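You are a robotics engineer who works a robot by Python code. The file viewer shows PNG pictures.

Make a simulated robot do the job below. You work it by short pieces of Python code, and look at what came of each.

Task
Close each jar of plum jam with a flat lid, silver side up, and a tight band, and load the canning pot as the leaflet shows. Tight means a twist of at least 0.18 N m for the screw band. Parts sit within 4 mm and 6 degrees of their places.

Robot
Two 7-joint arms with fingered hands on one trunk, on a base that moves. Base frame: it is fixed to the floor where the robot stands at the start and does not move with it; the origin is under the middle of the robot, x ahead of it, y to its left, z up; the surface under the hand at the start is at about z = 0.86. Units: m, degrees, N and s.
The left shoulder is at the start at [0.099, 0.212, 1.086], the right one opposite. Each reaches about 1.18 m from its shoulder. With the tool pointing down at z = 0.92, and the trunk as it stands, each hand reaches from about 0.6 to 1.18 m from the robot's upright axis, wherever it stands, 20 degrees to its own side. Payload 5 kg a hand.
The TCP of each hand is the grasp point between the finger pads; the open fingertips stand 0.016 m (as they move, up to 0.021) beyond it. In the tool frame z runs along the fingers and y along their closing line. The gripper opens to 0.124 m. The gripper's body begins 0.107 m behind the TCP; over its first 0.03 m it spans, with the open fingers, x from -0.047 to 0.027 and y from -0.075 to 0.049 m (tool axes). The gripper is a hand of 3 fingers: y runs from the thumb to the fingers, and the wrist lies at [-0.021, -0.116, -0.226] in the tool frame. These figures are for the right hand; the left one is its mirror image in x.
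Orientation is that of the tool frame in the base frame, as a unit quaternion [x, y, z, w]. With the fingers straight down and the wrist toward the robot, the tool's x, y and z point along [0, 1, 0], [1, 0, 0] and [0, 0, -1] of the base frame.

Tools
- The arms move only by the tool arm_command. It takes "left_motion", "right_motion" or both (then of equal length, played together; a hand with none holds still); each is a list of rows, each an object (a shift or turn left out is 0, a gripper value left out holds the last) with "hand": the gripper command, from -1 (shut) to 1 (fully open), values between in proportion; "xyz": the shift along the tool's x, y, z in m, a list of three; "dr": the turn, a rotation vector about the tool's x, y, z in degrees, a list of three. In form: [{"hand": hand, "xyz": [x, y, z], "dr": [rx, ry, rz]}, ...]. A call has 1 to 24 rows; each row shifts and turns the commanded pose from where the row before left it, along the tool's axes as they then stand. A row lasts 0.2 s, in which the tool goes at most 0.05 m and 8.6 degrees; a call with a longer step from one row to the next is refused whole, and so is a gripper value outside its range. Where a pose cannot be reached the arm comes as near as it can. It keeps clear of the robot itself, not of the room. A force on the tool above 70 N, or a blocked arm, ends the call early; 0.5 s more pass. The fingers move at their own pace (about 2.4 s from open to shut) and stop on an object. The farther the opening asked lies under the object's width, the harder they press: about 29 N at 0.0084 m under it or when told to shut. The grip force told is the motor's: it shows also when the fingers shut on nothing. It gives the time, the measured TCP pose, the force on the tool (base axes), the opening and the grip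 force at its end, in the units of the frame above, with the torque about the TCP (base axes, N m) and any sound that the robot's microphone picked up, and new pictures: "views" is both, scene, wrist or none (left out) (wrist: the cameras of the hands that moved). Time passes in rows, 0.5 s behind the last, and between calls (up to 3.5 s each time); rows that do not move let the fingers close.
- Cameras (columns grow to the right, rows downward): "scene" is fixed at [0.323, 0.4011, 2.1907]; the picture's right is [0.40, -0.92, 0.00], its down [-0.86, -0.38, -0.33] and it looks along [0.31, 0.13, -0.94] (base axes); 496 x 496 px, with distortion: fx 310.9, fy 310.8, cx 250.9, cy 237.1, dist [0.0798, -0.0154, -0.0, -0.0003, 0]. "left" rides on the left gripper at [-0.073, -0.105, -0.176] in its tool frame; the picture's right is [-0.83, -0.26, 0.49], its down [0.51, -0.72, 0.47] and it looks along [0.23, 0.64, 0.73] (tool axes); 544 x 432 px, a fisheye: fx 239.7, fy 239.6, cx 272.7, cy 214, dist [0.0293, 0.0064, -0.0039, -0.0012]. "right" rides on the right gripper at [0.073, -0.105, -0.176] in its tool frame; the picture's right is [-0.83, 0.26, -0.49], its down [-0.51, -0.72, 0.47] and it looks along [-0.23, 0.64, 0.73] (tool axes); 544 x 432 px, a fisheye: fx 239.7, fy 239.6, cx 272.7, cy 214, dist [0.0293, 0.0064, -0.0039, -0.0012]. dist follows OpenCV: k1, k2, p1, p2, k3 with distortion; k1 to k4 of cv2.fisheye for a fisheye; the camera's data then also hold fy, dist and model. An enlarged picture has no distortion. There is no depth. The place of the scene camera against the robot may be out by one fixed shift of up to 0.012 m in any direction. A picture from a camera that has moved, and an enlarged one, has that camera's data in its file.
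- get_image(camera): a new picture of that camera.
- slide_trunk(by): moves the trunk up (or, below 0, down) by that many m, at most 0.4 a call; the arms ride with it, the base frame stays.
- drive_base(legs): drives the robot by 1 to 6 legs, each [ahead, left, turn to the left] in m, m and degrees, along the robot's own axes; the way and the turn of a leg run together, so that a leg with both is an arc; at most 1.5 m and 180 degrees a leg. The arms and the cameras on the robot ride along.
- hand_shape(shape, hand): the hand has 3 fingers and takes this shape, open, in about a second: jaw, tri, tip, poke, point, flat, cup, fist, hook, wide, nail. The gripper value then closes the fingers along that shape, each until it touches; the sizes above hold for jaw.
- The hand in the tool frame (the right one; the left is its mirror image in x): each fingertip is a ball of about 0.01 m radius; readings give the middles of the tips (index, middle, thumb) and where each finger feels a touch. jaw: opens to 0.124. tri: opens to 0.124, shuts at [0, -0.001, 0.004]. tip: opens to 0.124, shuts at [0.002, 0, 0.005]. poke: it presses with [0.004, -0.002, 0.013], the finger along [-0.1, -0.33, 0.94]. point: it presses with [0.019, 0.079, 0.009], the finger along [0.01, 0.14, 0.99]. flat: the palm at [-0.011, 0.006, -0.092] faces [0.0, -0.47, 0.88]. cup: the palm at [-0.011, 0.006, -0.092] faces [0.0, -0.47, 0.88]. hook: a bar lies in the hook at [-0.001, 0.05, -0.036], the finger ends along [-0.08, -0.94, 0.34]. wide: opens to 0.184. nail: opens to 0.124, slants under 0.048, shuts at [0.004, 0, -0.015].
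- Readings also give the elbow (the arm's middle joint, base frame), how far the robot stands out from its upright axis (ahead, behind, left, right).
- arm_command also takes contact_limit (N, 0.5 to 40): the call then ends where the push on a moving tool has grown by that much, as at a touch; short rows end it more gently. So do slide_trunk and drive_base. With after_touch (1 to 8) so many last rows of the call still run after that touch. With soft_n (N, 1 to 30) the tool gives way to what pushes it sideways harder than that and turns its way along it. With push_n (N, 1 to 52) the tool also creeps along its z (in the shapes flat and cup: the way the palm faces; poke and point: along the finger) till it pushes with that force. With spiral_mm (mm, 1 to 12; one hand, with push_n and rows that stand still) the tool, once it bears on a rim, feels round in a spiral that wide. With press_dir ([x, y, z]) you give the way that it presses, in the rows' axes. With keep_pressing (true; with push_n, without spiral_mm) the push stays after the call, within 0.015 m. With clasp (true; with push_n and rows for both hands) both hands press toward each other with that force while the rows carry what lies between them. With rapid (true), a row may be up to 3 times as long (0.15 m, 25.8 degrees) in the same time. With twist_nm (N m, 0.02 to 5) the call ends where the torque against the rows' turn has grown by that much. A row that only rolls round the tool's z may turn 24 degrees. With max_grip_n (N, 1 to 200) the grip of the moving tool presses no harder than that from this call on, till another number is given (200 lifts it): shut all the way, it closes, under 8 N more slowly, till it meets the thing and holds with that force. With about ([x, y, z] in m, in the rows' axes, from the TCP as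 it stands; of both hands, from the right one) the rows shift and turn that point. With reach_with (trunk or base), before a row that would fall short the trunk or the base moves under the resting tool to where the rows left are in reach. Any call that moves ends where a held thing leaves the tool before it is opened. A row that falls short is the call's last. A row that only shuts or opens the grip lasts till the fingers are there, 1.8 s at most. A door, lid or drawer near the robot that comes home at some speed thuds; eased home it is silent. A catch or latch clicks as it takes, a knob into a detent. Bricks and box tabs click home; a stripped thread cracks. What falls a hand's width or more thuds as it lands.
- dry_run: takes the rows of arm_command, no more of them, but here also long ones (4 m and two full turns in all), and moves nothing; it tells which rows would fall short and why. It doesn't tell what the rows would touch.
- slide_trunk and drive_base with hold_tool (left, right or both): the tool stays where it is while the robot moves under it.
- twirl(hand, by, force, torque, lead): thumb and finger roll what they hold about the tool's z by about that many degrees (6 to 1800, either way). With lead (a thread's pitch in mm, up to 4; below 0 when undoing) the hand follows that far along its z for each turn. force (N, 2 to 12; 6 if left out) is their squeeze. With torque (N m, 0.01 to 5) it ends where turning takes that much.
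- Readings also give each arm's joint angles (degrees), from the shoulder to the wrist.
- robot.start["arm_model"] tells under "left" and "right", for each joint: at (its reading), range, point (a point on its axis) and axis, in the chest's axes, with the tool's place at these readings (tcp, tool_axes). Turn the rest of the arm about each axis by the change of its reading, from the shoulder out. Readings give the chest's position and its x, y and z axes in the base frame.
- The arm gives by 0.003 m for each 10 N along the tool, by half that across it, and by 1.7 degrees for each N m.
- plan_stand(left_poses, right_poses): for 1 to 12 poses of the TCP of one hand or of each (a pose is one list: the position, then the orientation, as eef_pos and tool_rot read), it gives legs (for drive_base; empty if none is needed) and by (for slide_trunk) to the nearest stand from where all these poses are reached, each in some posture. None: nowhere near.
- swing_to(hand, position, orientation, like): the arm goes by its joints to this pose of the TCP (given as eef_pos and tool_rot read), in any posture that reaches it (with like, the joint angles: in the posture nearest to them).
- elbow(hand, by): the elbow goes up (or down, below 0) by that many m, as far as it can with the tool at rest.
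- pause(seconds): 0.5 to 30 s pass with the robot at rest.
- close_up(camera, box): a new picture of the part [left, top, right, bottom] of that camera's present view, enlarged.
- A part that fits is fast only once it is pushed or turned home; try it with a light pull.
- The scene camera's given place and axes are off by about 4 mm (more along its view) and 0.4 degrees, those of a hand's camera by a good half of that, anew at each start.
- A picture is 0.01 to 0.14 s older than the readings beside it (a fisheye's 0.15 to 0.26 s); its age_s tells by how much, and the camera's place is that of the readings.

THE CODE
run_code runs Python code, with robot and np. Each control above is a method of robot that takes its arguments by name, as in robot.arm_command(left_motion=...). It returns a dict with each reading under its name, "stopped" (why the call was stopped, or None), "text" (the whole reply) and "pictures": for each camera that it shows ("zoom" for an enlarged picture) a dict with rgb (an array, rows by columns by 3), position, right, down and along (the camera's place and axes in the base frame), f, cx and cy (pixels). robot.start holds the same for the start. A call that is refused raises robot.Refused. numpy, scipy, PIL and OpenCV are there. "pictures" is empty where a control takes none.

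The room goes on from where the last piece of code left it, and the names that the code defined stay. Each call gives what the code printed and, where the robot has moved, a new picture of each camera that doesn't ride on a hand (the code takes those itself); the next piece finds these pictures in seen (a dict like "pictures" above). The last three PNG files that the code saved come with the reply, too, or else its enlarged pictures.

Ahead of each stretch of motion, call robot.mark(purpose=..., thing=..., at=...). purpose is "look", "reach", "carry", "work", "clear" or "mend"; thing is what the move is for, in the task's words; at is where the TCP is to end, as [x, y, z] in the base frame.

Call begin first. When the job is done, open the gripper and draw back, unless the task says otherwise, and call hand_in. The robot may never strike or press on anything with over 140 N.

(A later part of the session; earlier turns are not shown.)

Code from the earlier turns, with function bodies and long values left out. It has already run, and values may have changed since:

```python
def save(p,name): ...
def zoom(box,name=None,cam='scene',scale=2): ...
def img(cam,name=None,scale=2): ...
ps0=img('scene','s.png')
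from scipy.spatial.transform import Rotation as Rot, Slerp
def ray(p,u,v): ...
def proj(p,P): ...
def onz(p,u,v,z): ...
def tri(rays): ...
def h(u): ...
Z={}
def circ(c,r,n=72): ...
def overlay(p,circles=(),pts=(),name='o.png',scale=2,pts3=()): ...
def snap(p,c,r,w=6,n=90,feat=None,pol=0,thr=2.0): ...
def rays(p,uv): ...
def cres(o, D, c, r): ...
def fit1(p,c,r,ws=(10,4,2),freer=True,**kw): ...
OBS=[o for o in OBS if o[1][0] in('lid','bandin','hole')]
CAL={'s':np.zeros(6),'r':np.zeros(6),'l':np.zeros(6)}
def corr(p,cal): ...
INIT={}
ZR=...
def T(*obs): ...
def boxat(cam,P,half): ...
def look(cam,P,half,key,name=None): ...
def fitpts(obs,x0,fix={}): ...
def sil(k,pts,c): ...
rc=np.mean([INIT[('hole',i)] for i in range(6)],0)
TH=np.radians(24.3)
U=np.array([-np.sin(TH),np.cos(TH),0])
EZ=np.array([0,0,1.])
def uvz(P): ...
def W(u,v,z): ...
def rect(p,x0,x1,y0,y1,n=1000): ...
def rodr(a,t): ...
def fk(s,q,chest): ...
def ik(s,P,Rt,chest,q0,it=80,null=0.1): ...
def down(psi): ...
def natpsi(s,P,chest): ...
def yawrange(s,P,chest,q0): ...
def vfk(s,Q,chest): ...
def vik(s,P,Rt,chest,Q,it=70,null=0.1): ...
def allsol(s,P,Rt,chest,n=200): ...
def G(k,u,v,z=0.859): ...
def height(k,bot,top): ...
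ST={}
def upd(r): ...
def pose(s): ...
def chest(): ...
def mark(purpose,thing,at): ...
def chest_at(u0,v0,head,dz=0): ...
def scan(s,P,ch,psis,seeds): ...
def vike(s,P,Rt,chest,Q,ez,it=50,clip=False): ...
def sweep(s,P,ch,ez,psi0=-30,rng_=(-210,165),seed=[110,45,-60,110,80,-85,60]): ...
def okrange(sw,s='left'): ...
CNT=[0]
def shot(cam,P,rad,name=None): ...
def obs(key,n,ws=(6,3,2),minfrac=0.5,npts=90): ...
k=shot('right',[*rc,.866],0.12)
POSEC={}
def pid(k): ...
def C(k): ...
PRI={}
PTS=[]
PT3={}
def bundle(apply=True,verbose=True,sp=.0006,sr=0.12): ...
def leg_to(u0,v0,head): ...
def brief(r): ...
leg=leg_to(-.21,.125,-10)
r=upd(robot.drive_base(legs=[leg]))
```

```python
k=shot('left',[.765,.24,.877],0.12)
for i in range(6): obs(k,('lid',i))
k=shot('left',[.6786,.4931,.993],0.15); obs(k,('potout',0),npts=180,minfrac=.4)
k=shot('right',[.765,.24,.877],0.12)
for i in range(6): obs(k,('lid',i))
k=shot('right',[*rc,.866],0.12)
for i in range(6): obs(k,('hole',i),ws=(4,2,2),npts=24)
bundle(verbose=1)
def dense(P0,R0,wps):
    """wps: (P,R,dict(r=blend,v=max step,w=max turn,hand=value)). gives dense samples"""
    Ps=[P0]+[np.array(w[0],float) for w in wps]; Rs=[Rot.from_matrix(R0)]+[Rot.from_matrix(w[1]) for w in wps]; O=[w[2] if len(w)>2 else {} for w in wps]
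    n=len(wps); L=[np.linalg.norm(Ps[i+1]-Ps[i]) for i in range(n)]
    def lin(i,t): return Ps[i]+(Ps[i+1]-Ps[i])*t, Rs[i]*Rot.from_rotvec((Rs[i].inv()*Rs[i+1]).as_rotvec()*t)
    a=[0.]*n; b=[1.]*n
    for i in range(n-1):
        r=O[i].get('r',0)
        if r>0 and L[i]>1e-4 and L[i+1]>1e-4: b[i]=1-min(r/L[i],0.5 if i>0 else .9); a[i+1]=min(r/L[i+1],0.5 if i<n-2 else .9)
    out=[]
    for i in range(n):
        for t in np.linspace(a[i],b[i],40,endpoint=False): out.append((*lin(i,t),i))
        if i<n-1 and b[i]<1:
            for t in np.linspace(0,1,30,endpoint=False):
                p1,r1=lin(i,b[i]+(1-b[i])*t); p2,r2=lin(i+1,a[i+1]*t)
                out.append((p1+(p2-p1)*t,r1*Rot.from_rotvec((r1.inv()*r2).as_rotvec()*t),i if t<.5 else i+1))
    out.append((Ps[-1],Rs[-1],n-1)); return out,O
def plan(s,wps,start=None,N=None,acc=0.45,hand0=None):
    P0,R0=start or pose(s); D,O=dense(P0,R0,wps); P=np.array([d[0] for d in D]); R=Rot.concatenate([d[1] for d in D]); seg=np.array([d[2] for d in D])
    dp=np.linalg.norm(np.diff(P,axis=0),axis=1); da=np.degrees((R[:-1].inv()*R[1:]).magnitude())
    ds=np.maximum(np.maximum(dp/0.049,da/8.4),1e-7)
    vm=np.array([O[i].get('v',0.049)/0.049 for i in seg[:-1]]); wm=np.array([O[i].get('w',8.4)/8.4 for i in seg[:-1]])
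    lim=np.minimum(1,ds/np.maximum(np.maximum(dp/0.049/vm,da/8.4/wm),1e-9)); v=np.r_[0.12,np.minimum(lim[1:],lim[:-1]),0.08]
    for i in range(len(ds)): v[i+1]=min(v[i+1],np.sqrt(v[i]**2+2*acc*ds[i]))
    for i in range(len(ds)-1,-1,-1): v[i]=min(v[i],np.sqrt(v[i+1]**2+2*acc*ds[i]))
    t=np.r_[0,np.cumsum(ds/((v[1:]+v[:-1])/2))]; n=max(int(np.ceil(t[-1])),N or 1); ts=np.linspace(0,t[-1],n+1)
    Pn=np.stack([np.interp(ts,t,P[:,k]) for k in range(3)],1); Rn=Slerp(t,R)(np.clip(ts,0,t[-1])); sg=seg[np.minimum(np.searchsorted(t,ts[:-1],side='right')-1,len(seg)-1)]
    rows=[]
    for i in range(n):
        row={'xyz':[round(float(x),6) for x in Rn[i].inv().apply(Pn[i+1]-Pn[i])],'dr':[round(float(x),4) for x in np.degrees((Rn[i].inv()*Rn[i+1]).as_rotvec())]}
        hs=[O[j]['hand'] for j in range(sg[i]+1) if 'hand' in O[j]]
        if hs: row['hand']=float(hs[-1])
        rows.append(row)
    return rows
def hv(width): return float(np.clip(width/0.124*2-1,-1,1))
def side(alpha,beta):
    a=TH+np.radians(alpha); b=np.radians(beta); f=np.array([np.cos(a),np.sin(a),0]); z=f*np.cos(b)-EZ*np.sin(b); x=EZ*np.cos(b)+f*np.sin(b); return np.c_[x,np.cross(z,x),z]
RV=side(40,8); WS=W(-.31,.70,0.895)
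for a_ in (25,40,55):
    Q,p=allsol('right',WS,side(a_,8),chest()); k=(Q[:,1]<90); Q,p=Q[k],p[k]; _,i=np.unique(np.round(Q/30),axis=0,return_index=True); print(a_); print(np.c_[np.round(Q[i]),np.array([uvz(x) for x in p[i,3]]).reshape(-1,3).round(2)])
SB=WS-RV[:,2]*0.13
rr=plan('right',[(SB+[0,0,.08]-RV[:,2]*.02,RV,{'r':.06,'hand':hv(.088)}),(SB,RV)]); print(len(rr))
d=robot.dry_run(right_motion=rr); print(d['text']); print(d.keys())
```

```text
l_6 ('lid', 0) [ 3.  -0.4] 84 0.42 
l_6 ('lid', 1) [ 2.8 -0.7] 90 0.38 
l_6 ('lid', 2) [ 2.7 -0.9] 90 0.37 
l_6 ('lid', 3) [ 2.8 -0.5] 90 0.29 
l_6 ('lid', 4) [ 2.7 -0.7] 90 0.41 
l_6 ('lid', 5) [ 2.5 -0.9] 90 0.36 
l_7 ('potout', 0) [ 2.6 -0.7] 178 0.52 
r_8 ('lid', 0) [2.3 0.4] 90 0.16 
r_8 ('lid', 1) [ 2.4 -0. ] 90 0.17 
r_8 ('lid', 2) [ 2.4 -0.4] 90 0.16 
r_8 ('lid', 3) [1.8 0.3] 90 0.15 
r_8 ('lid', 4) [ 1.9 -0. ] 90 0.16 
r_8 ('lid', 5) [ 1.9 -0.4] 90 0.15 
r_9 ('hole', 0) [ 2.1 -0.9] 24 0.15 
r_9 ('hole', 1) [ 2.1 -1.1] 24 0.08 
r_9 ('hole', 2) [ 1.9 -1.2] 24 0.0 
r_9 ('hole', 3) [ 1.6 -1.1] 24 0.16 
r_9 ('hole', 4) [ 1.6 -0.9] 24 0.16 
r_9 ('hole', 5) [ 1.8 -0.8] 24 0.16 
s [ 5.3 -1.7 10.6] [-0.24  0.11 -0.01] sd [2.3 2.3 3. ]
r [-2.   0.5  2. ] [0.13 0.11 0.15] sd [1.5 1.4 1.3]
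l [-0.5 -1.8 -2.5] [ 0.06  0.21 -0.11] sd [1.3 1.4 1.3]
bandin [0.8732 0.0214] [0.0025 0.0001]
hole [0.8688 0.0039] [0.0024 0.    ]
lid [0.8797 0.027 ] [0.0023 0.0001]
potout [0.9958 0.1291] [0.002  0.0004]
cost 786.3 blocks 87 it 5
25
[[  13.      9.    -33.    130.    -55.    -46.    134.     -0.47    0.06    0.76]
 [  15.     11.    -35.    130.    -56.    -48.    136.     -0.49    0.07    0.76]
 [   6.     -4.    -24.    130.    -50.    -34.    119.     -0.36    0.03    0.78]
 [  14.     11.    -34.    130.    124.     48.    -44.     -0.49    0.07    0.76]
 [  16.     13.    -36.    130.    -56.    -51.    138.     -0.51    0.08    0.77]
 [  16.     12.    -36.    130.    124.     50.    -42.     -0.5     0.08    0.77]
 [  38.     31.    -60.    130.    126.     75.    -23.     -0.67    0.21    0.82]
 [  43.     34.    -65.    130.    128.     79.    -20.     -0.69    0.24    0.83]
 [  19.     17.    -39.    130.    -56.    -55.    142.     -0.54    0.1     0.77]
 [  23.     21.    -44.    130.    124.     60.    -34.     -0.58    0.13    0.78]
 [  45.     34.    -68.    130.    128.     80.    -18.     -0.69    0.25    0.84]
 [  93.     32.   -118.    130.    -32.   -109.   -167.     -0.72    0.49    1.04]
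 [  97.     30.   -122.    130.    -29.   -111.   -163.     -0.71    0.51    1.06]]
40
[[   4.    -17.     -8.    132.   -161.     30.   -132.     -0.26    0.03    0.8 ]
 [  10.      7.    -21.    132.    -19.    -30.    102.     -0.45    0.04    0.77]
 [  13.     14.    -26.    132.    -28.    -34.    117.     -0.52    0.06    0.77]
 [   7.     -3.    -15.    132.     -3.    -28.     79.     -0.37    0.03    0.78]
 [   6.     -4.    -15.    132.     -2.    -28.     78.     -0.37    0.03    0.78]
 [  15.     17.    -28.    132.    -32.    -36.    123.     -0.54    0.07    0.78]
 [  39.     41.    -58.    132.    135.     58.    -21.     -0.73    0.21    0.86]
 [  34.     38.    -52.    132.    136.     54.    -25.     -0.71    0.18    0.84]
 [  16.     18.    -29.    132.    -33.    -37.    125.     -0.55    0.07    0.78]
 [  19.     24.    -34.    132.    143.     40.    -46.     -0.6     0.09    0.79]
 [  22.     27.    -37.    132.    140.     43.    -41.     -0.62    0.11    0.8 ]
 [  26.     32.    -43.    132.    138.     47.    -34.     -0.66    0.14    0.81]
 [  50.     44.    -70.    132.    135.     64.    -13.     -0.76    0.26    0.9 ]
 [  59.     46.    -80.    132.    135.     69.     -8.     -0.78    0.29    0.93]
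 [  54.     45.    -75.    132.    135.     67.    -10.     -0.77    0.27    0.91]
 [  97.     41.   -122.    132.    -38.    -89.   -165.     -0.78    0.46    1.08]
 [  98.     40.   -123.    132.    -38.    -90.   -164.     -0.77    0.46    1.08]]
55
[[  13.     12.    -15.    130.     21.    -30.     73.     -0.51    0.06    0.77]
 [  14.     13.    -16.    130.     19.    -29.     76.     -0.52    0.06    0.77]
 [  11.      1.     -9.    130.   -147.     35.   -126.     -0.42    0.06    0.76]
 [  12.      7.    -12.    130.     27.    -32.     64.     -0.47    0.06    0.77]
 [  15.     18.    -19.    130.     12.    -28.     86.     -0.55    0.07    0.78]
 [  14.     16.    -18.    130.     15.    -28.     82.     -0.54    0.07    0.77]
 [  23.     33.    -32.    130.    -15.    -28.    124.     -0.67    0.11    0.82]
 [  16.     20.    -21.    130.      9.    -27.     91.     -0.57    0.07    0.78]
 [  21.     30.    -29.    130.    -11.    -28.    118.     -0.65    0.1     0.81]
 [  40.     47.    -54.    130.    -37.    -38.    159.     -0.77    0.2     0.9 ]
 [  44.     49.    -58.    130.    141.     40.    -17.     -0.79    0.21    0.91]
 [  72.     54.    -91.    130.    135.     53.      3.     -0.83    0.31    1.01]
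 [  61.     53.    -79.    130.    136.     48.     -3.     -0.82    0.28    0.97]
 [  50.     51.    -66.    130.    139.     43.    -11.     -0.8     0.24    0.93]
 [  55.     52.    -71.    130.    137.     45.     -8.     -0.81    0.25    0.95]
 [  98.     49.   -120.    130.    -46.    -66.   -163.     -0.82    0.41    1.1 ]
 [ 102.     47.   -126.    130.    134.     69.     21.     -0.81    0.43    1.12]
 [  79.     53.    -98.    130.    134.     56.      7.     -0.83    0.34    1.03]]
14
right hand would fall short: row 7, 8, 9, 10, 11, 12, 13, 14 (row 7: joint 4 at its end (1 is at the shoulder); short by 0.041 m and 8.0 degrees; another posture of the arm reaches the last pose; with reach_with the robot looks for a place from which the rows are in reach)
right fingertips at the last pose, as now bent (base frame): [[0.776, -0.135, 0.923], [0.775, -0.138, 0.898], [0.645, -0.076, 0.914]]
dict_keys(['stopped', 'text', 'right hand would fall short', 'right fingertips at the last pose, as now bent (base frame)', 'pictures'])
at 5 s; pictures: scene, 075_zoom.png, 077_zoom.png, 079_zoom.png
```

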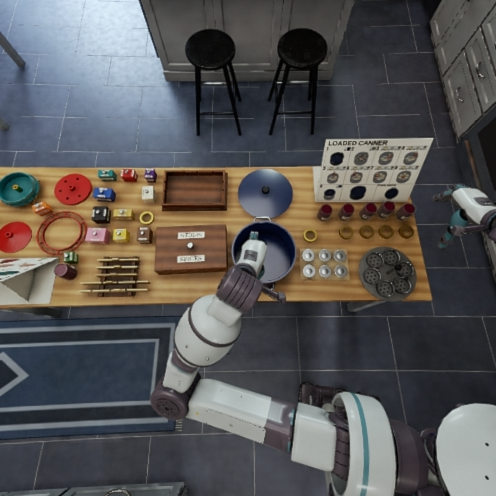

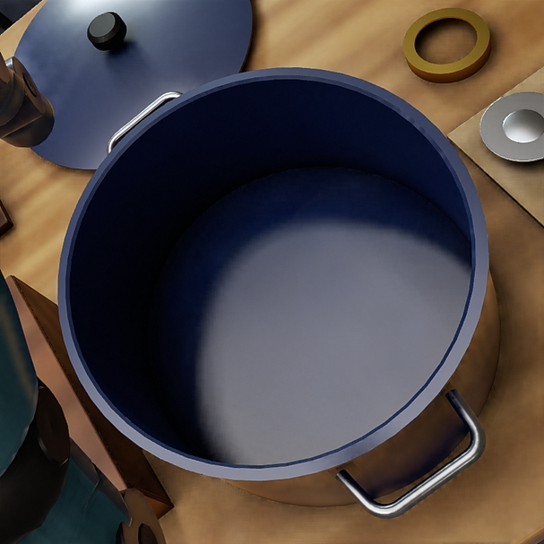

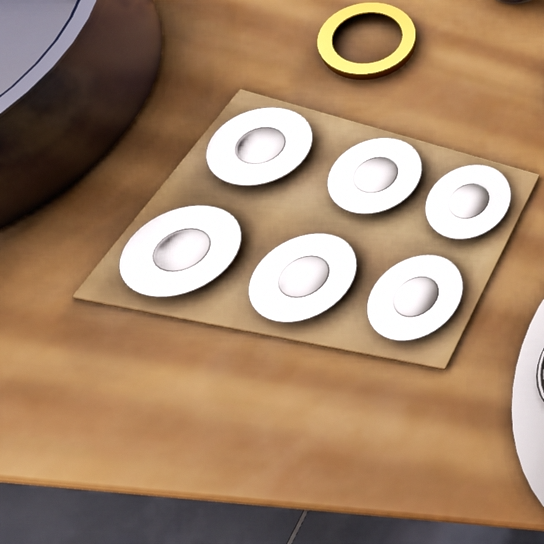

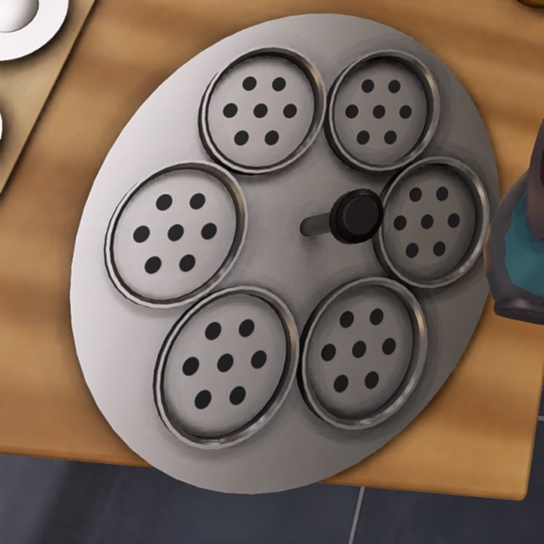

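```python
def both(lw,rw,**kw):
    a=plan('left',lw,**kw); b=plan('right',rw,**kw); n=max(len(a),len(b))
    return plan('left',lw,N=n,**kw),plan('right',rw,N=n,**kw)
def dry(l=None,r=None):
    kw={}
    if l: kw['left_motion']=l
    if r: kw['right_motion']=r
    d=robot.dry_run(**kw); t=[x for x in d['text'].split('\n') if 'fingertips' not in x]; print(len(l or r),'rows;',t); return d
rc=np.mean([INIT[('hole',i)] for i in range(6)],0); print(rc)
KN=np.array([*rc,0.979])
SB=W(-.50,.60,.95)
rw=[(W(-.55,.70,1.13),(Rot.from_matrix(pose('right')[1])*Rot.from_rotvec(0.55*(Rot.from_matrix(pose('right')[1]).inv()*Rot.from_matrix(RV)).as_rotvec())).as_matrix(),{'r':.15,'hand':hv(.088)}),(SB,RV)]
lw=[(KN+[0,0,.13]+U*.10,down(-28),{'r':.09,'hand':hv(.06)}),(KN+[0,0,.055],down(-30))]
l,r_=both(lw,rw); dry(l,r_)
```

```text
[ 0.8336 -0.0159]
15 rows; ['right hand would fall short: row 10, 11, 12, 13, 14, 15 (row 10: joint 4 at its end (1 is at the shoulder); short by 0.032 m and 6.0 degrees; another posture of the arm reaches the last pose; with reach_with the robot looks for a place from which the rows are in reach)']
at 5 s; pictures: scene
```

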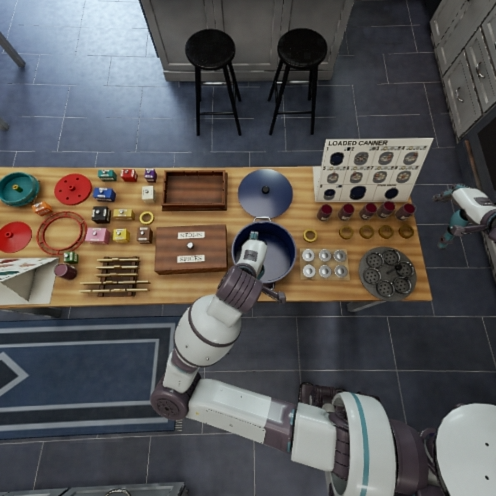

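```python
def poses_of(s,rows,start=None):
    P,R=start or pose(s); out=[]
    for r in rows:
        P=P+R@np.array(r.get('xyz',[0,0,0])); R=R@Rot.from_rotvec(np.radians(r.get('dr',[0,0,0]))).as_matrix(); out.append((P,R))
    return out
def trace(s,rows,q=None,null=.03):
    q=np.radians(ST[s+'_joint angles'])[None] if q is None else np.radians(q)[None]
    for i,(P,R) in enumerate(poses_of(s,rows)):
        q,e,p=vik(s,P,R[None],chest(),q,it=22,null=null); print(i+1,np.degrees(q[0]).round().astype(int),round(e[0],3),'elb',uvz(p[0,3]).round(2),'wr',uvz(p[0,5]).round(2),round(np.linalg.norm(p[0,5]-p[0,1]),3))
trace('right',r_); trace('left',l)
```

```text
1 [ 129   26  -59  104   70 -112   70] 0.0 elb [-0.68  0.56  1.34] wr [-0.33  0.67  1.57] 0.622
2 [ 127   31  -60  110   71 -108   74] 0.0 elb [-0.72  0.53  1.32] wr [-0.36  0.65  1.55] 0.59
3 [ 124   38  -59  116   70 -103   79] 0.0 elb [-0.76  0.5   1.29] wr [-0.4   0.63  1.51] 0.546
4 [120  45 -58 123  68 -97  83] 0.0 elb [-0.81  0.46  1.26] wr [-0.44  0.61  1.47] 0.506
5 [114  52 -57 128  66 -90  86] 0.0 elb [-0.84  0.41  1.23] wr [-0.48  0.58  1.43] 0.469
6 [108  60 -55 133  63 -82  90] 0.0 elb [-0.87  0.35  1.21] wr [-0.52  0.56  1.39] 0.437
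7 [101  68 -54 137  59 -72  95] 0.0 elb [-0.89  0.29  1.19] wr [-0.56  0.53  1.34] 0.406
8 [ 93  76 -54 141  51 -61 103] 0.0 elb [-0.91  0.22  1.19] wr [-0.58  0.5   1.29] 0.379
9 [ 84  82 -55 143  40 -50 114] 0.005 elb [-0.91  0.17  1.2 ] wr [-0.6   0.48  1.23] 0.363
10 [ 76  87 -57 143  23 -40 130] 0.019 elb [-0.91  0.13  1.21] wr [-0.62  0.47  1.18] 0.363
11 [ 68  89 -61 143  -3 -35 154] 0.026 elb [-0.91  0.12  1.21] wr [-0.62  0.44  1.11] 0.363
12 [ 35  86 -39 143 -28 -39 171] 0.031 elb [-0.91  0.11  1.18] wr [-0.61  0.42  1.05] 0.363
13 [  3  69 -11 143 -34 -36 167] 0.02 elb [-0.86  0.04  1.06] wr [-0.59  0.38  0.99] 0.363
14 [ -2  58  -9 143 -38 -34 164] 0.01 elb [-0.82 -0.    0.99] wr [-0.57  0.36  0.96] 0.363
15 [ -4  53  -7 143 -37 -31 161] 0.006 elb [-0.78 -0.03  0.96] wr [-0.56  0.35  0.95] 0.363
1 [  37   80   36  123   87 -101   27] 0.0 elb [0.45 0.35 1.18] wr [0.24 0.59 1.49] 0.505
2 [ 36  83  33 125  88 -96  30] 0.0 elb [0.45 0.35 1.2 ] wr [0.21 0.59 1.48] 0.488
3 [ 34  88  29 128  90 -88  34] 0.0 elb [0.45 0.34 1.24] wr [0.17 0.6  1.46] 0.469
4 [ 31  96  25 130  91 -78  39] 0.0 elb [0.45 0.34 1.3 ] wr [0.12 0.61 1.45] 0.453
5 [ 26 105  24 132  92 -68  43] 0.0 elb [0.43 0.35 1.37] wr [0.08 0.61 1.43] 0.441
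6 [ 19 113  27 133  91 -60  49] 0.0 elb [0.4  0.37 1.43] wr [0.04 0.62 1.42] 0.433
7 [ 13 119  30 134  89 -54  54] 0.0 elb [0.37 0.39 1.47] wr [-0.    0.63  1.4 ] 0.43
8 [  6 126  33 133  87 -50  60] 0.0 elb [0.33 0.43 1.5 ] wr [-0.04  0.64  1.39] 0.432
9 [  1 131  37 132  84 -47  65] 0.0 elb [0.3  0.46 1.52] wr [-0.08  0.64  1.37] 0.439
10 [ -5 136  41 131  81 -45  70] 0.0 elb [0.26 0.5  1.52] wr [-0.12  0.65  1.36] 0.449
11 [-11 141  45 129  77 -45  75] 0.0 elb [0.22 0.54 1.52] wr [-0.17  0.66  1.34] 0.462
12 [-16 145  49 127  73 -46  79] 0.0 elb [0.18 0.57 1.51] wr [-0.21  0.66  1.31] 0.476
13 [-28 146  59 125  69 -54  80] 0.0 elb [0.17 0.62 1.45] wr [-0.24  0.66  1.29] 0.491
14 [-39 146  69 123  64 -61  79] 0.0 elb [0.16 0.65 1.39] wr [-0.27  0.66  1.27] 0.503
15 [-45 146  75 122  62 -66  77] 0.0 elb [0.15 0.67 1.35] wr [-0.28  0.66  1.26] 0.508
at 5 s; pictures: none, as the robot has not moved
```

```python
def quat(R): return [float(x) for x in Rot.from_matrix(R).as_quat()]
def fl(P): return [float(x) for x in P]
SB=W(-.61,.70,.95)
for ez in (.82,.88,.95):
    for nm,P in (('SB',SB),('WS',WS)):
        q,e,p=vike('right',P,RV[None],chest(),np.radians([[26,32,-43,132,-42,-47,146]]),ez,it=80); print(ez,nm,np.degrees(q[0]).round(),e.round(4),uvz(p[0,3]).round(2))
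for ez in (1.15,1.2):
    q,e,p=vike('left',KN+[0,0,.055],down(-30)[None],chest(),np.radians([[107,40,-88,132,45,-81,74]]),ez,it=80); print(ez,np.degrees(q[0]).round(),e.round(4),uvz(p[0,3]).round(2))
```

```text
0.82 SB [ 11.  27.  12. 129.  40. -29.  78.] [0.] [-0.64  0.03  0.82]
0.82 WS [ 28.  34. -45. 132. -43. -49. 149.] [0.] [-0.68  0.15  0.82]
0.88 SB [  8.  40.   6. 129.  19. -22. 107.] [0.] [-0.73  0.02  0.88]
0.88 WS [ 45.  43. -64. 132. -45. -61. 163.] [0.] [-0.75  0.23  0.88]
0.95 SB [  7.  53.  -0. 129. -11. -21. 144.] [0.] [-0.8   0.03  0.95]
0.95 WS [ 65.  47. -86. 132. -44. -72. 175.] [0.] [-0.79  0.32  0.95]
1.15 [105.  34. -72. 122.  53. -88.  62.] [0.] [0.15 0.68 1.15]
1.2 [112.  35. -80. 122.  56. -83.  66.] [0.] [0.16 0.68 1.2 ]
at 5 s; pictures: none, as the robot has not moved
```

```python
def swingtrace(s,q1,n=9):
    q0=np.array(ST[s+'_joint angles']); Q=np.radians(np.linspace(q0,q1,n)); p,R,pts,_=vfk(s,Q,chest())
    for i in range(n): print(uvz(p[i]).round(2),'wr',uvz(pts[i,5]).round(2),'elb',uvz(pts[i,3]).round(2),'tilt',round(np.degrees(np.arccos(-R[i,2,2]))))
swingtrace('right',[11,27,12,129,40,-29,78]); print(); swingtrace('left',[112,35,-80,122,56,-83,66])
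```

```text
code34:4: RuntimeWarning: invalid value encountered in arccos
  for i in range(n): print(uvz(p[i]).round(2),'wr',uvz(pts[i,5]).round(2),'elb',uvz(pts[i,3]).round(2),'tilt',round(np.degrees(np.arccos(-R[i,2,2]))))
Traceback (most recent call last):
  File "code34", line 5, in <module>
    swingtrace('right',[11,27,12,129,40,-29,78]); print(); swingtrace('left',[112,35,-80,122,56,-83,66])
    ~~~~~~~~~~^^^^^^^^^^^^^^^^^^^^^^^^^^^^^^^^^^
  File "code34", line 4, in swingtrace
    for i in range(n): print(uvz(p[i]).round(2),'wr',uvz(pts[i,5]).round(2),'elb',uvz(pts[i,3]).round(2),'tilt',round(np.degrees(np.arccos(-R[i,2,2]))))
                                                                                                                ~~~~~^^^^^^^^^^^^^^^^^^^^^^^^^^^^^^^^^^
ValueError: cannot convert float NaN to integer
at 5 s; pictures: none, as the robot has not moved
```

```python
def swingtrace(s,q1,n=9):
    q0=np.array(ST[s+'_joint angles']); Q=np.radians(np.linspace(q0,q1,n)); p,R,pts,_=vfk(s,Q,chest())
    for i in range(n): print(uvz(p[i]).round(2),'wr',uvz(pts[i,5]).round(2),'elb',uvz(pts[i,3]).round(2),'tilt',round(np.degrees(np.arccos(np.clip(-R[i,2,2],-1,1)))))
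def chest():
    R=np.array(ST['chest axes']).T; a,_,b=np.linalg.svd(R); return np.array(ST['chest position']),a@b
swingtrace('right',[11,27,12,129,40,-29,78]); print(); swingtrace('left',[112,35,-80,122,56,-83,66])
```

```text
[-0.31  0.79  1.36] wr [-0.31  0.68  1.59] elb [-0.66  0.57  1.34] tilt 0
[-0.28  0.82  1.3 ] wr [-0.35  0.71  1.51] elb [-0.67  0.58  1.23] tilt 16
[-0.27  0.84  1.24] wr [-0.4   0.72  1.42] elb [-0.67  0.56  1.12] tilt 32
[-0.29  0.86  1.19] wr [-0.45  0.73  1.33] elb [-0.67  0.51  1.01] tilt 48
[-0.32  0.86  1.14] wr [-0.5   0.71  1.24] elb [-0.67  0.44  0.93] tilt 61
[-0.38  0.85  1.09] wr [-0.55  0.67  1.15] elb [-0.67  0.35  0.86] tilt 71
[-0.46  0.82  1.04] wr [-0.6   0.61  1.07] elb [-0.66  0.25  0.82] tilt 78
[-0.53  0.77  0.99] wr [-0.63  0.54  1.  ] elb [-0.65  0.14  0.8 ] tilt 82
[-0.61  0.7   0.95] wr [-0.66  0.45  0.96] elb [-0.64  0.04  0.82] tilt 83

[0.21 0.69 1.27] wr [0.25 0.58 1.49] elb [0.44 0.35 1.17] tilt 0
[0.17 0.73 1.22] wr [0.23 0.63 1.44] elb [0.43 0.38 1.13] tilt 6
[0.11 0.77 1.17] wr [0.19 0.67 1.39] elb [0.4  0.42 1.1 ] tilt 11
[0.04 0.79 1.14] wr [0.13 0.71 1.36] elb [0.37 0.47 1.08] tilt 14
[-0.05  0.81  1.12] wr [0.05 0.73 1.34] elb [0.33 0.52 1.07] tilt 16
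[-0.15  0.81  1.1 ] wr [-0.04  0.73  1.32] elb [0.29 0.57 1.08] tilt 15
[-0.23  0.8   1.08] wr [-0.13  0.72  1.3 ] elb [0.25 0.61 1.11] tilt 12
[-0.31  0.78  1.06] wr [-0.22  0.7   1.29] elb [0.2  0.65 1.15] tilt 7
[-0.36  0.75  1.03] wr [-0.28  0.67  1.26] elb [0.16 0.68 1.2 ] tilt 0
at 5 s; pictures: none, as the robot has not moved
```

```python
mark('reach','jar of plum jam',SB)
r=upd(robot.swing_to(hand='right',position=fl(SB),orientation=quat(RV),like=[11,27,12,129,40,-29,78])); brief(r)
mark('reach','rack',KN)
r=upd(robot.swing_to(hand='left',position=fl(KN+[0,0,.06]),orientation=quat(down(-30)),like=[112,35,-80,122,56,-83,66])); brief(r)
img('left','l1.png'); img('right','l2.png');
```

```text
t 15.3 stopped: None | chest axes: [[0.8567, 0.2228, -0.4652], [-0.2517, 0.9678, -0.0001], [0.4502, 0.1172, 0.8852]]
  l uvz [0.2129 0.6947 1.2674] psi -9.8 tilt 0.11 F [1.0, 1.0, 0.1] T [0.0, -0.04, -0.02] w 0.1236 g 0.0 q [  38   79   38  122   87 -104   25] elb [0.44 0.35 1.17]
  r uvz [-0.6091  0.7003  0.9509] psi -49.7 tilt 81.97 F [0.4, -0.3, 0.4] T [0.02, 0.0, 0.01] w 0.1237 g 0.1 q [-42 104  24 129 126  53  39] elb [-0.91  0.21  1.25]
t 20.1 stopped: None | chest axes: [[0.8576, 0.2231, -0.4635], [-0.2517, 0.9678, 0.0], [0.4486, 0.1167, 0.8861]]
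  l uvz [-0.3583  0.7542  1.0384] psi -29.9 tilt 0.11 F [-0.2, -0.2, 0.5] T [0.02, -0.02, 0.03] w 0.1237 g 0.1 q [110  34 -78 122  55 -85  65] elb [0.15 0.68 1.18]
  r uvz [-0.6092  0.6997  0.9504] psi -49.7 tilt 81.97 F [0.7, 0.5, 0.4] T [0.02, -0.02, -0.01] w 0.1237 g 0.0 q [-44 104  25 128 126  53  39] elb [-0.91  0.22  1.25]
at 20 s; pictures: scene, l1.png, l2.png
```

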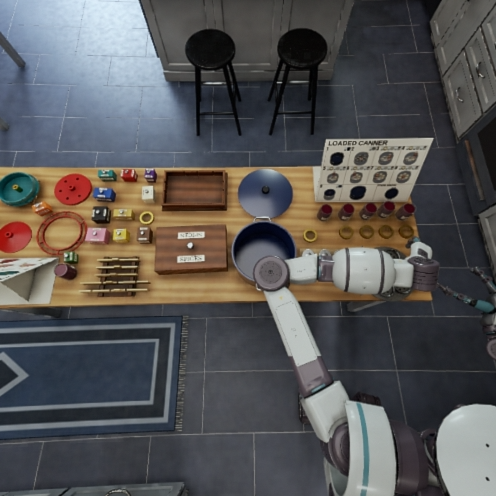

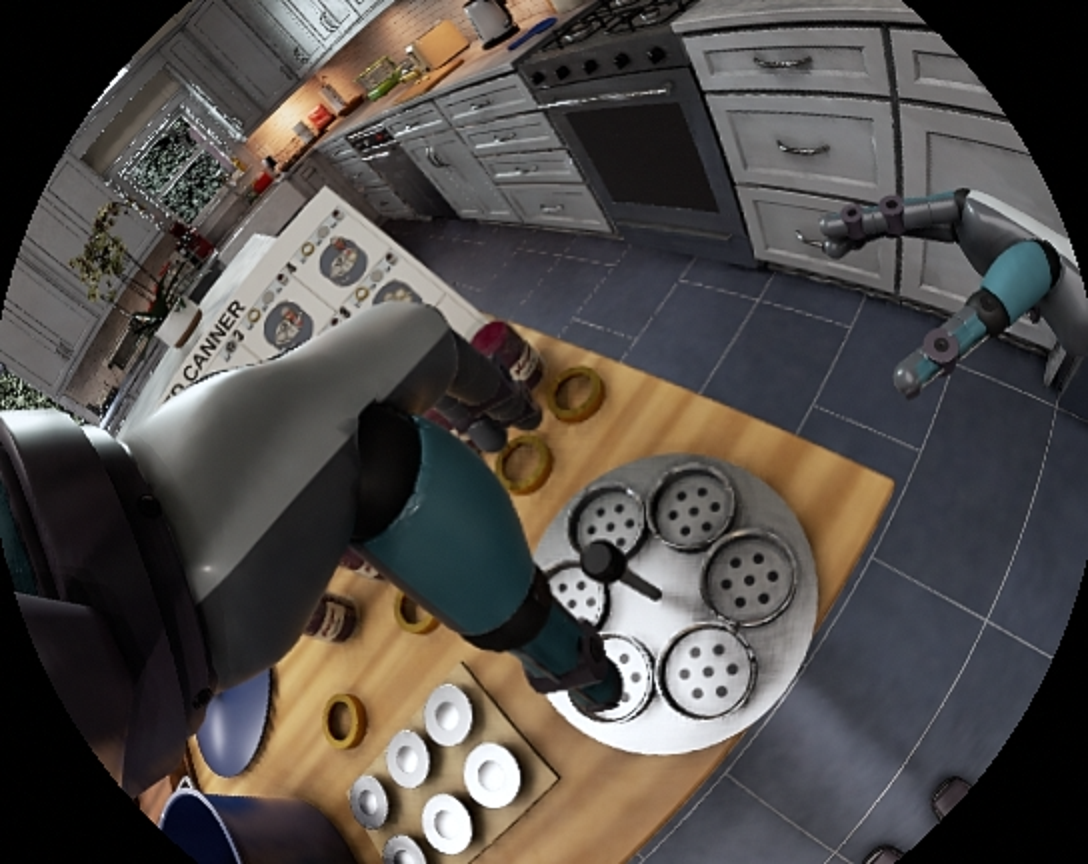

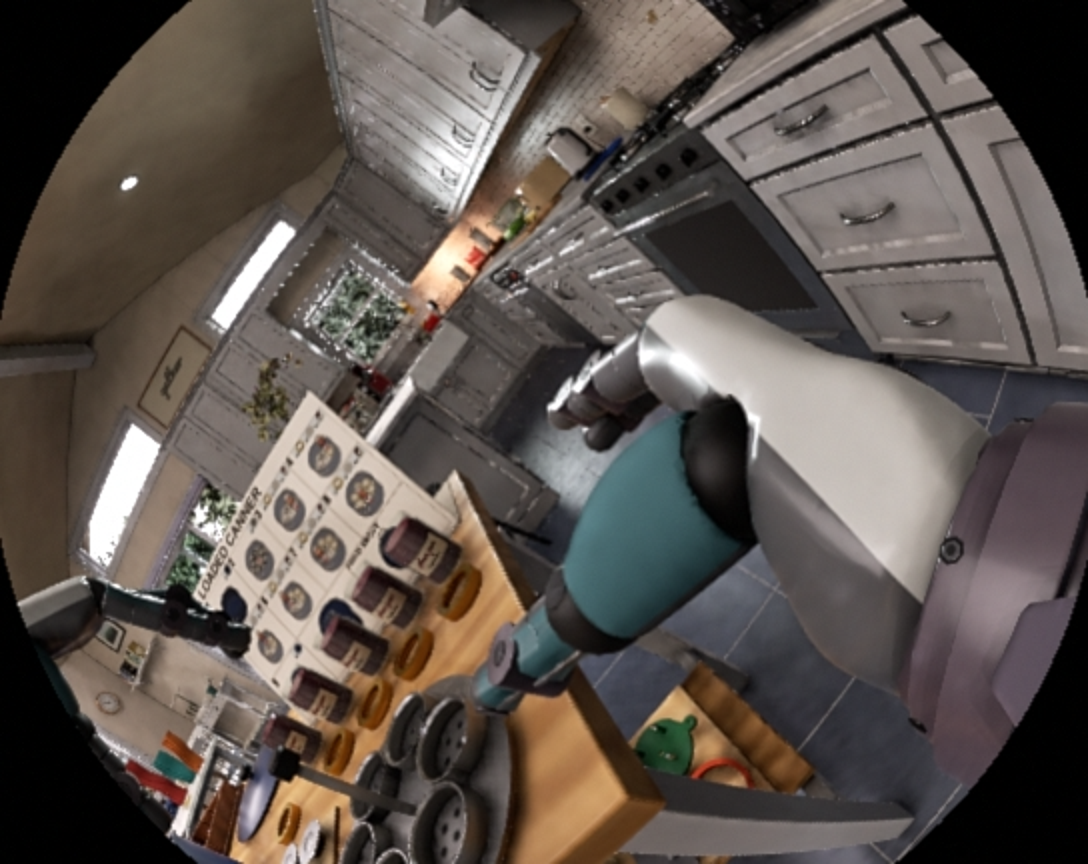

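```python
k=shot('left',[*rc,.868],0.11,'l1.png')
for i in range(6): obs(k,('hole',i),ws=(5,3,2),npts=24,minfrac=.8)
k2=shot('left',[.775,.21,.88],0.10)
for i in range(6): obs(k2,('lid',i),minfrac=.7)
kk=shot('left',KN,0.03,'l2.png'); kr=shot('right',KN+[0,0,.02],0.09,'l3.png'); print(k,kk,kr)
dry(r=plan('right',[(WS+[0,0,.035]-U*.06,RV,{'r':.05}),(WS,RV)]));
trace('right',plan('right',[(WS+[0,0,.035]-U*.06,RV,{'r':.05}),(WS,RV)]))
```

```text
l_10 ('hole', 0) [-1.6  2.2] 13 0.5 SKIP
l_10 ('hole', 1) [0.9 1.8] 11 0.57 SKIP
l_10 ('hole', 2) [-0.3  2.2] 7 0.43 SKIP
l_10 ('hole', 3) [0.1 2.3] 10 0.47 SKIP
l_10 ('hole', 4) [0.3 2.1] 7 0.32 SKIP
l_10 ('hole', 5) [ 0.7 -0.8] 10 0.31 SKIP
l_11 ('lid', 0) [-2.7 -2.3] 40 0.48 SKIP
l_11 ('lid', 1) [-0.1 -6.6] 79 0.46 SKIP
l_11 ('lid', 2) [ 0.4 -6.7] 90 0.31 SKIP
l_11 ('lid', 3) [ 0.9 -1.9] 46 0.47 SKIP
l_11 ('lid', 4) [ 0.7 -2.1] 44 0.47 SKIP
l_11 ('lid', 5) [ 0.8 -1.2] 44 0.49 SKIP
l_10 l_12 r_13
9 rows; ['right hand would fall short: row 8, 9 (row 8: joint 1, 2 at its end (1 is at the shoulder); short by 0.011 m and 0.0 degrees; another posture of the arm reaches the last pose; with reach_with the robot looks for a place from which the rows are in reach)']
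1 [-44 106  24 130 128  56  38] 0.0 elb [-0.9   0.23  1.25] wr [-0.65  0.45  0.96] 0.458
2 [-46 112  24 131 130  63  37] 0.0 elb [-0.9   0.28  1.26] wr [-0.62  0.45  0.96] 0.445
3 [-50 118  27 133 134  71  35] 0.0 elb [-0.88  0.33  1.25] wr [-0.58  0.45  0.95] 0.431
4 [-54 125  30 135 138  78  33] 0.0 elb [-0.86  0.38  1.24] wr [-0.53  0.45  0.95] 0.42
5 [-58 131  33 136 141  84  31] 0.0 elb [-0.83  0.43  1.23] wr [-0.49  0.45  0.95] 0.414
6 [-62 137  37 136 144  89  29] 0.0 elb [-0.8   0.47  1.21] wr [-0.45  0.45  0.94] 0.414
7 [-65 144  38 134 147  95  29] 0.0 elb [-0.76  0.51  1.19] wr [-0.4   0.45  0.93] 0.425
8 [-65 146  39 134 148  94  29] 0.017 elb [-0.75  0.52  1.19] wr [-0.39  0.46  0.92] 0.429
9 [-65 146  39 134 149  93  29] 0.026 elb [-0.75  0.52  1.19] wr [-0.39  0.46  0.93] 0.43
at 20 s; pictures: scene, l1.png, l2.png, l3.png
```

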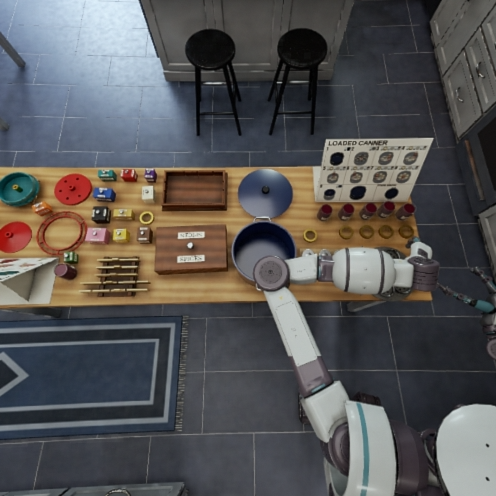

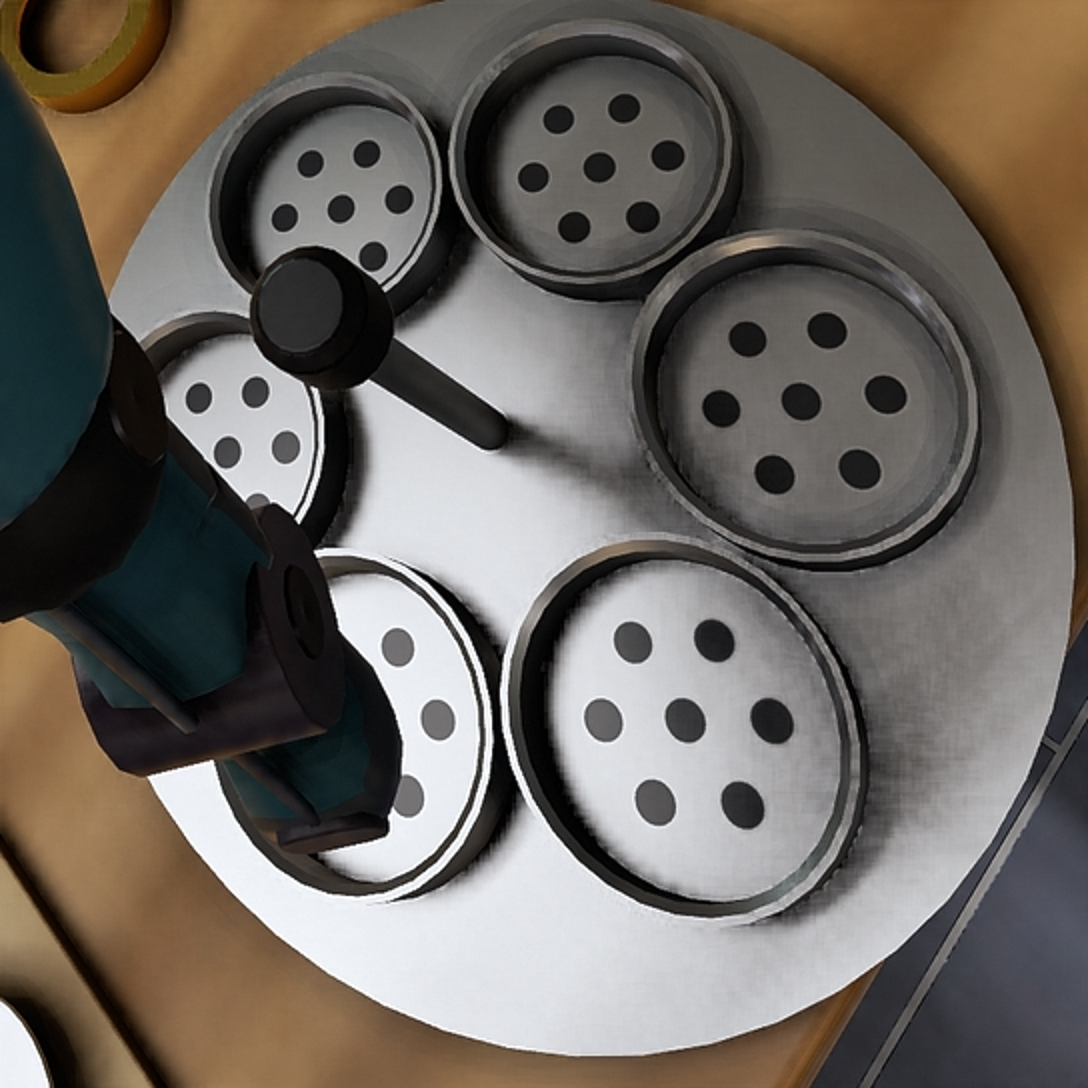

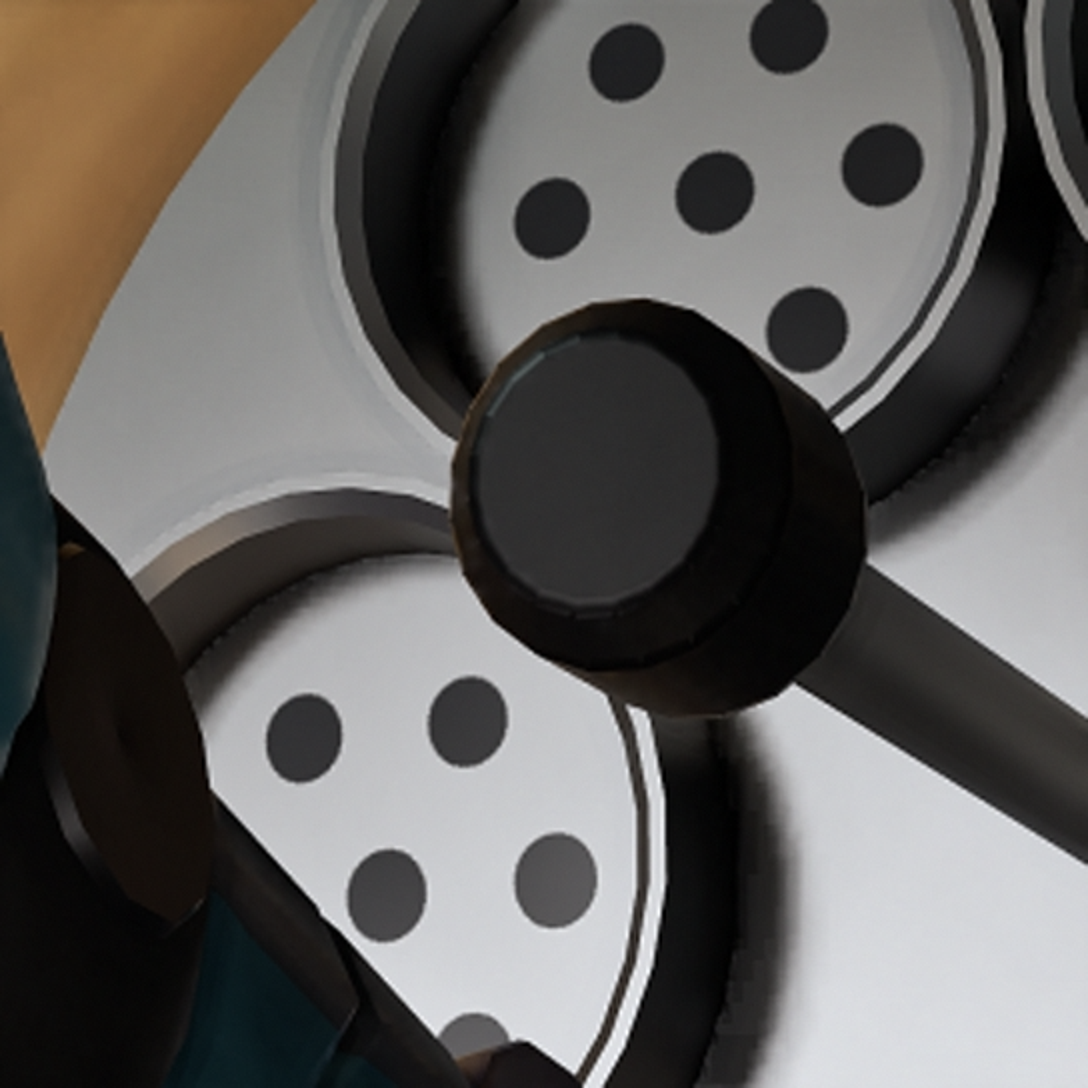

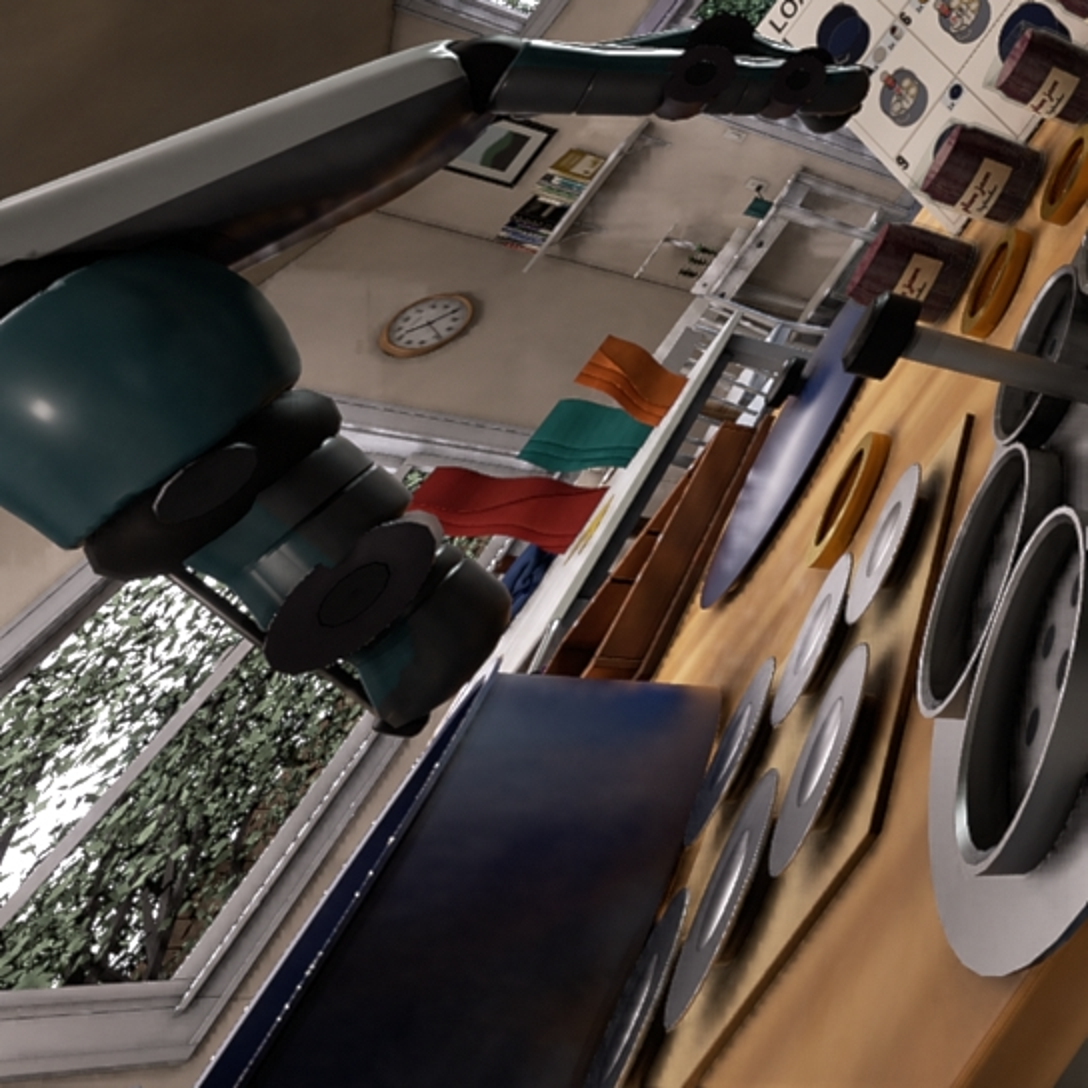

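```python
def obs(key,n,ws=(6,3,2),minfrac=0.5,npts=90,pix=None,tol=0.004):
    if key is None: return
    z,r=ZR[n[0]]; c0=np.array([*INIT[n],z]); c1=c0 if pix is None else onz(C(key),h(pix[0]),h(pix[1]),z)
    try: c,r,e,rms=fit1(C(key),c1,r,ws=ws,freer=False,n=npts)
    except Exception as ex: print(key,n,'no fit'); return
    good=len(e)>=minfrac*npts and np.linalg.norm(c-c1)<tol
    print(key,n,np.round((c-c0)[:2]*1000,1),len(e),round(rms,2),'' if good else 'SKIP')
    if good: OBS.append((key,n,e))
    return c
for i,px in [(1,(341,208)),(2,(599,167)),(3,(801,401)),(4,(685,720))]: obs('l_10',('hole',i),ws=(3,2),npts=24,pix=px)
for i in range(6): obs('l_11',('lid',i),ws=(22,8,3,2),minfrac=.7,tol=.012)
overlay(C('l_11'),[([*INIT[('lid',i)],ZR['lid'][0]],.027) for i in range(6)],name='l1.png')
bundle(verbose=2)
```

```text
l_10 ('hole', 1) [-0.1 -5.8] 24 0.18 
l_10 ('hole', 2) [-0.1 -5.4] 24 0.19 
l_10 ('hole', 3) [ 0.2 -5.2] 24 0.21 
l_10 ('hole', 4) [ 0.5 -5.4] 24 0.29 
l_11 ('lid', 0) [ 0.9 -7.7] 90 0.3 
l_11 ('lid', 1) [ 0.8 -7.6] 90 0.35 
l_11 ('lid', 2) [ 0.6 -7. ] 90 0.36 
l_11 ('lid', 3) [ 0.9 -7.2] 63 0.31 
l_11 ('lid', 4) [ 1.  -6.9] 90 0.38 
l_11 ('lid', 5) [ 0.8 -6.6] 90 0.39 
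s [ 3.9 -2.4  6.3] [-0.24  0.16  0.08] sd [2.1 2.2 2. ]
r [-0.9  1.3  2.3] [0.09 0.18 0.2 ] sd [1.3 1.3 1.3]
l [-1.2 -0.7 -2.4] [ 0.12  0.22 -0.06] sd [1.3 1.3 1.3]
bandin [0.8694 0.0215] [0.0016 0.0001]
hole [0.8652 0.0039] [0.0015 0.    ]
lid [0.8759 0.0272] [0.0015 0.    ]
potout [0.9928 0.1299] [0.0015 0.0002]
('bandin', 1) [0.944  0.1965] [ 2.4 -1.6] [1.6 1.5]
('bandin', 2) [0.9827 0.1135] [ 2.6 -2.2] [1.6 1.5]
('bandin', 3) [1.0162 0.0358] [ 2.7 -2.7] [1.6 1.5]
('bandin', 4) [ 1.0522 -0.0443] [ 2.8 -3.3] [1.7 1.6]
('hole', 0) [0.8645 0.046 ] [ 1.6 -2.4] [1.5 1.4]
('hole', 1) [ 0.9056 -0.0121] [ 1.8 -2.8] [1.5 1.4]
('hole', 2) [ 0.8759 -0.0765] [ 1.5 -3.1] [1.5 1.5]
('hole', 3) [ 0.8054 -0.0832] [ 1. -3.] [1.4 1.4]
('hole', 4) [ 0.7643 -0.0253] [ 0.9 -2.6] [1.4 1.4]
('hole', 5) [0.7939 0.0392] [ 1.2 -2.3] [1.4 1.4]
('lid', 0) [0.7718 0.3148] [ 1.6 -0.6] [1.4 1.4]
('lid', 1) [0.7999 0.2487] [ 1.6 -1.1] [1.4 1.4]
('lid', 2) [0.8237 0.189 ] [ 1.7 -1.5] [1.4 1.4]
('lid', 3) [0.7071 0.2881] [ 1.1 -0.6] [1.4 1.4]
('lid', 4) [0.733  0.2252] [ 1.2 -1.1] [1.4 1.3]
('lid', 5) [0.7611 0.164 ] [ 1.2 -1.5] [1.4 1.4]
('potout', 0) [0.6796 0.4921] [1.3 0.7] [1.4 1.4]
('l', np.float64(0.3855), np.float64(0.4393), np.float64(1.2922)) [0.3 0.1 0.4] [-0.1   0.06  0.13]
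('l', np.float64(0.3872), np.float64(0.4406), np.float64(1.4397)) [ 0.1  0.2 -0.5] [-0.03  0.15 -0.11]
('l', np.float64(0.4625), np.float64(0.3818), np.float64(1.4424)) [-0.2 -0.6 -0.2] [ 0.21 -0.01 -0.07]
('l', np.float64(0.7223), np.float64(-0.0804), np.float64(1.2136)) [-0.4  0.2  0. ] [-0.04 -0.12  0.02]
('r', np.float64(0.5713), np.float64(0.0883), np.float64(1.388)) [-0.2  0.2  1.2] [0.02 0.03 0.07]
('r', np.float64(0.5732), np.float64(0.089), np.float64(1.5358)) [ 0.7 -0.4 -1.5] [0.04 0.07 0.08]
('r', np.float64(0.7321), np.float64(0.0888), np.float64(1.5385)) [-0.7  0.3  0.5] [-0.03 -0.04 -0.07]
cost 918.9 blocks 97 it 5
at 20 s; pictures: l1.png
```

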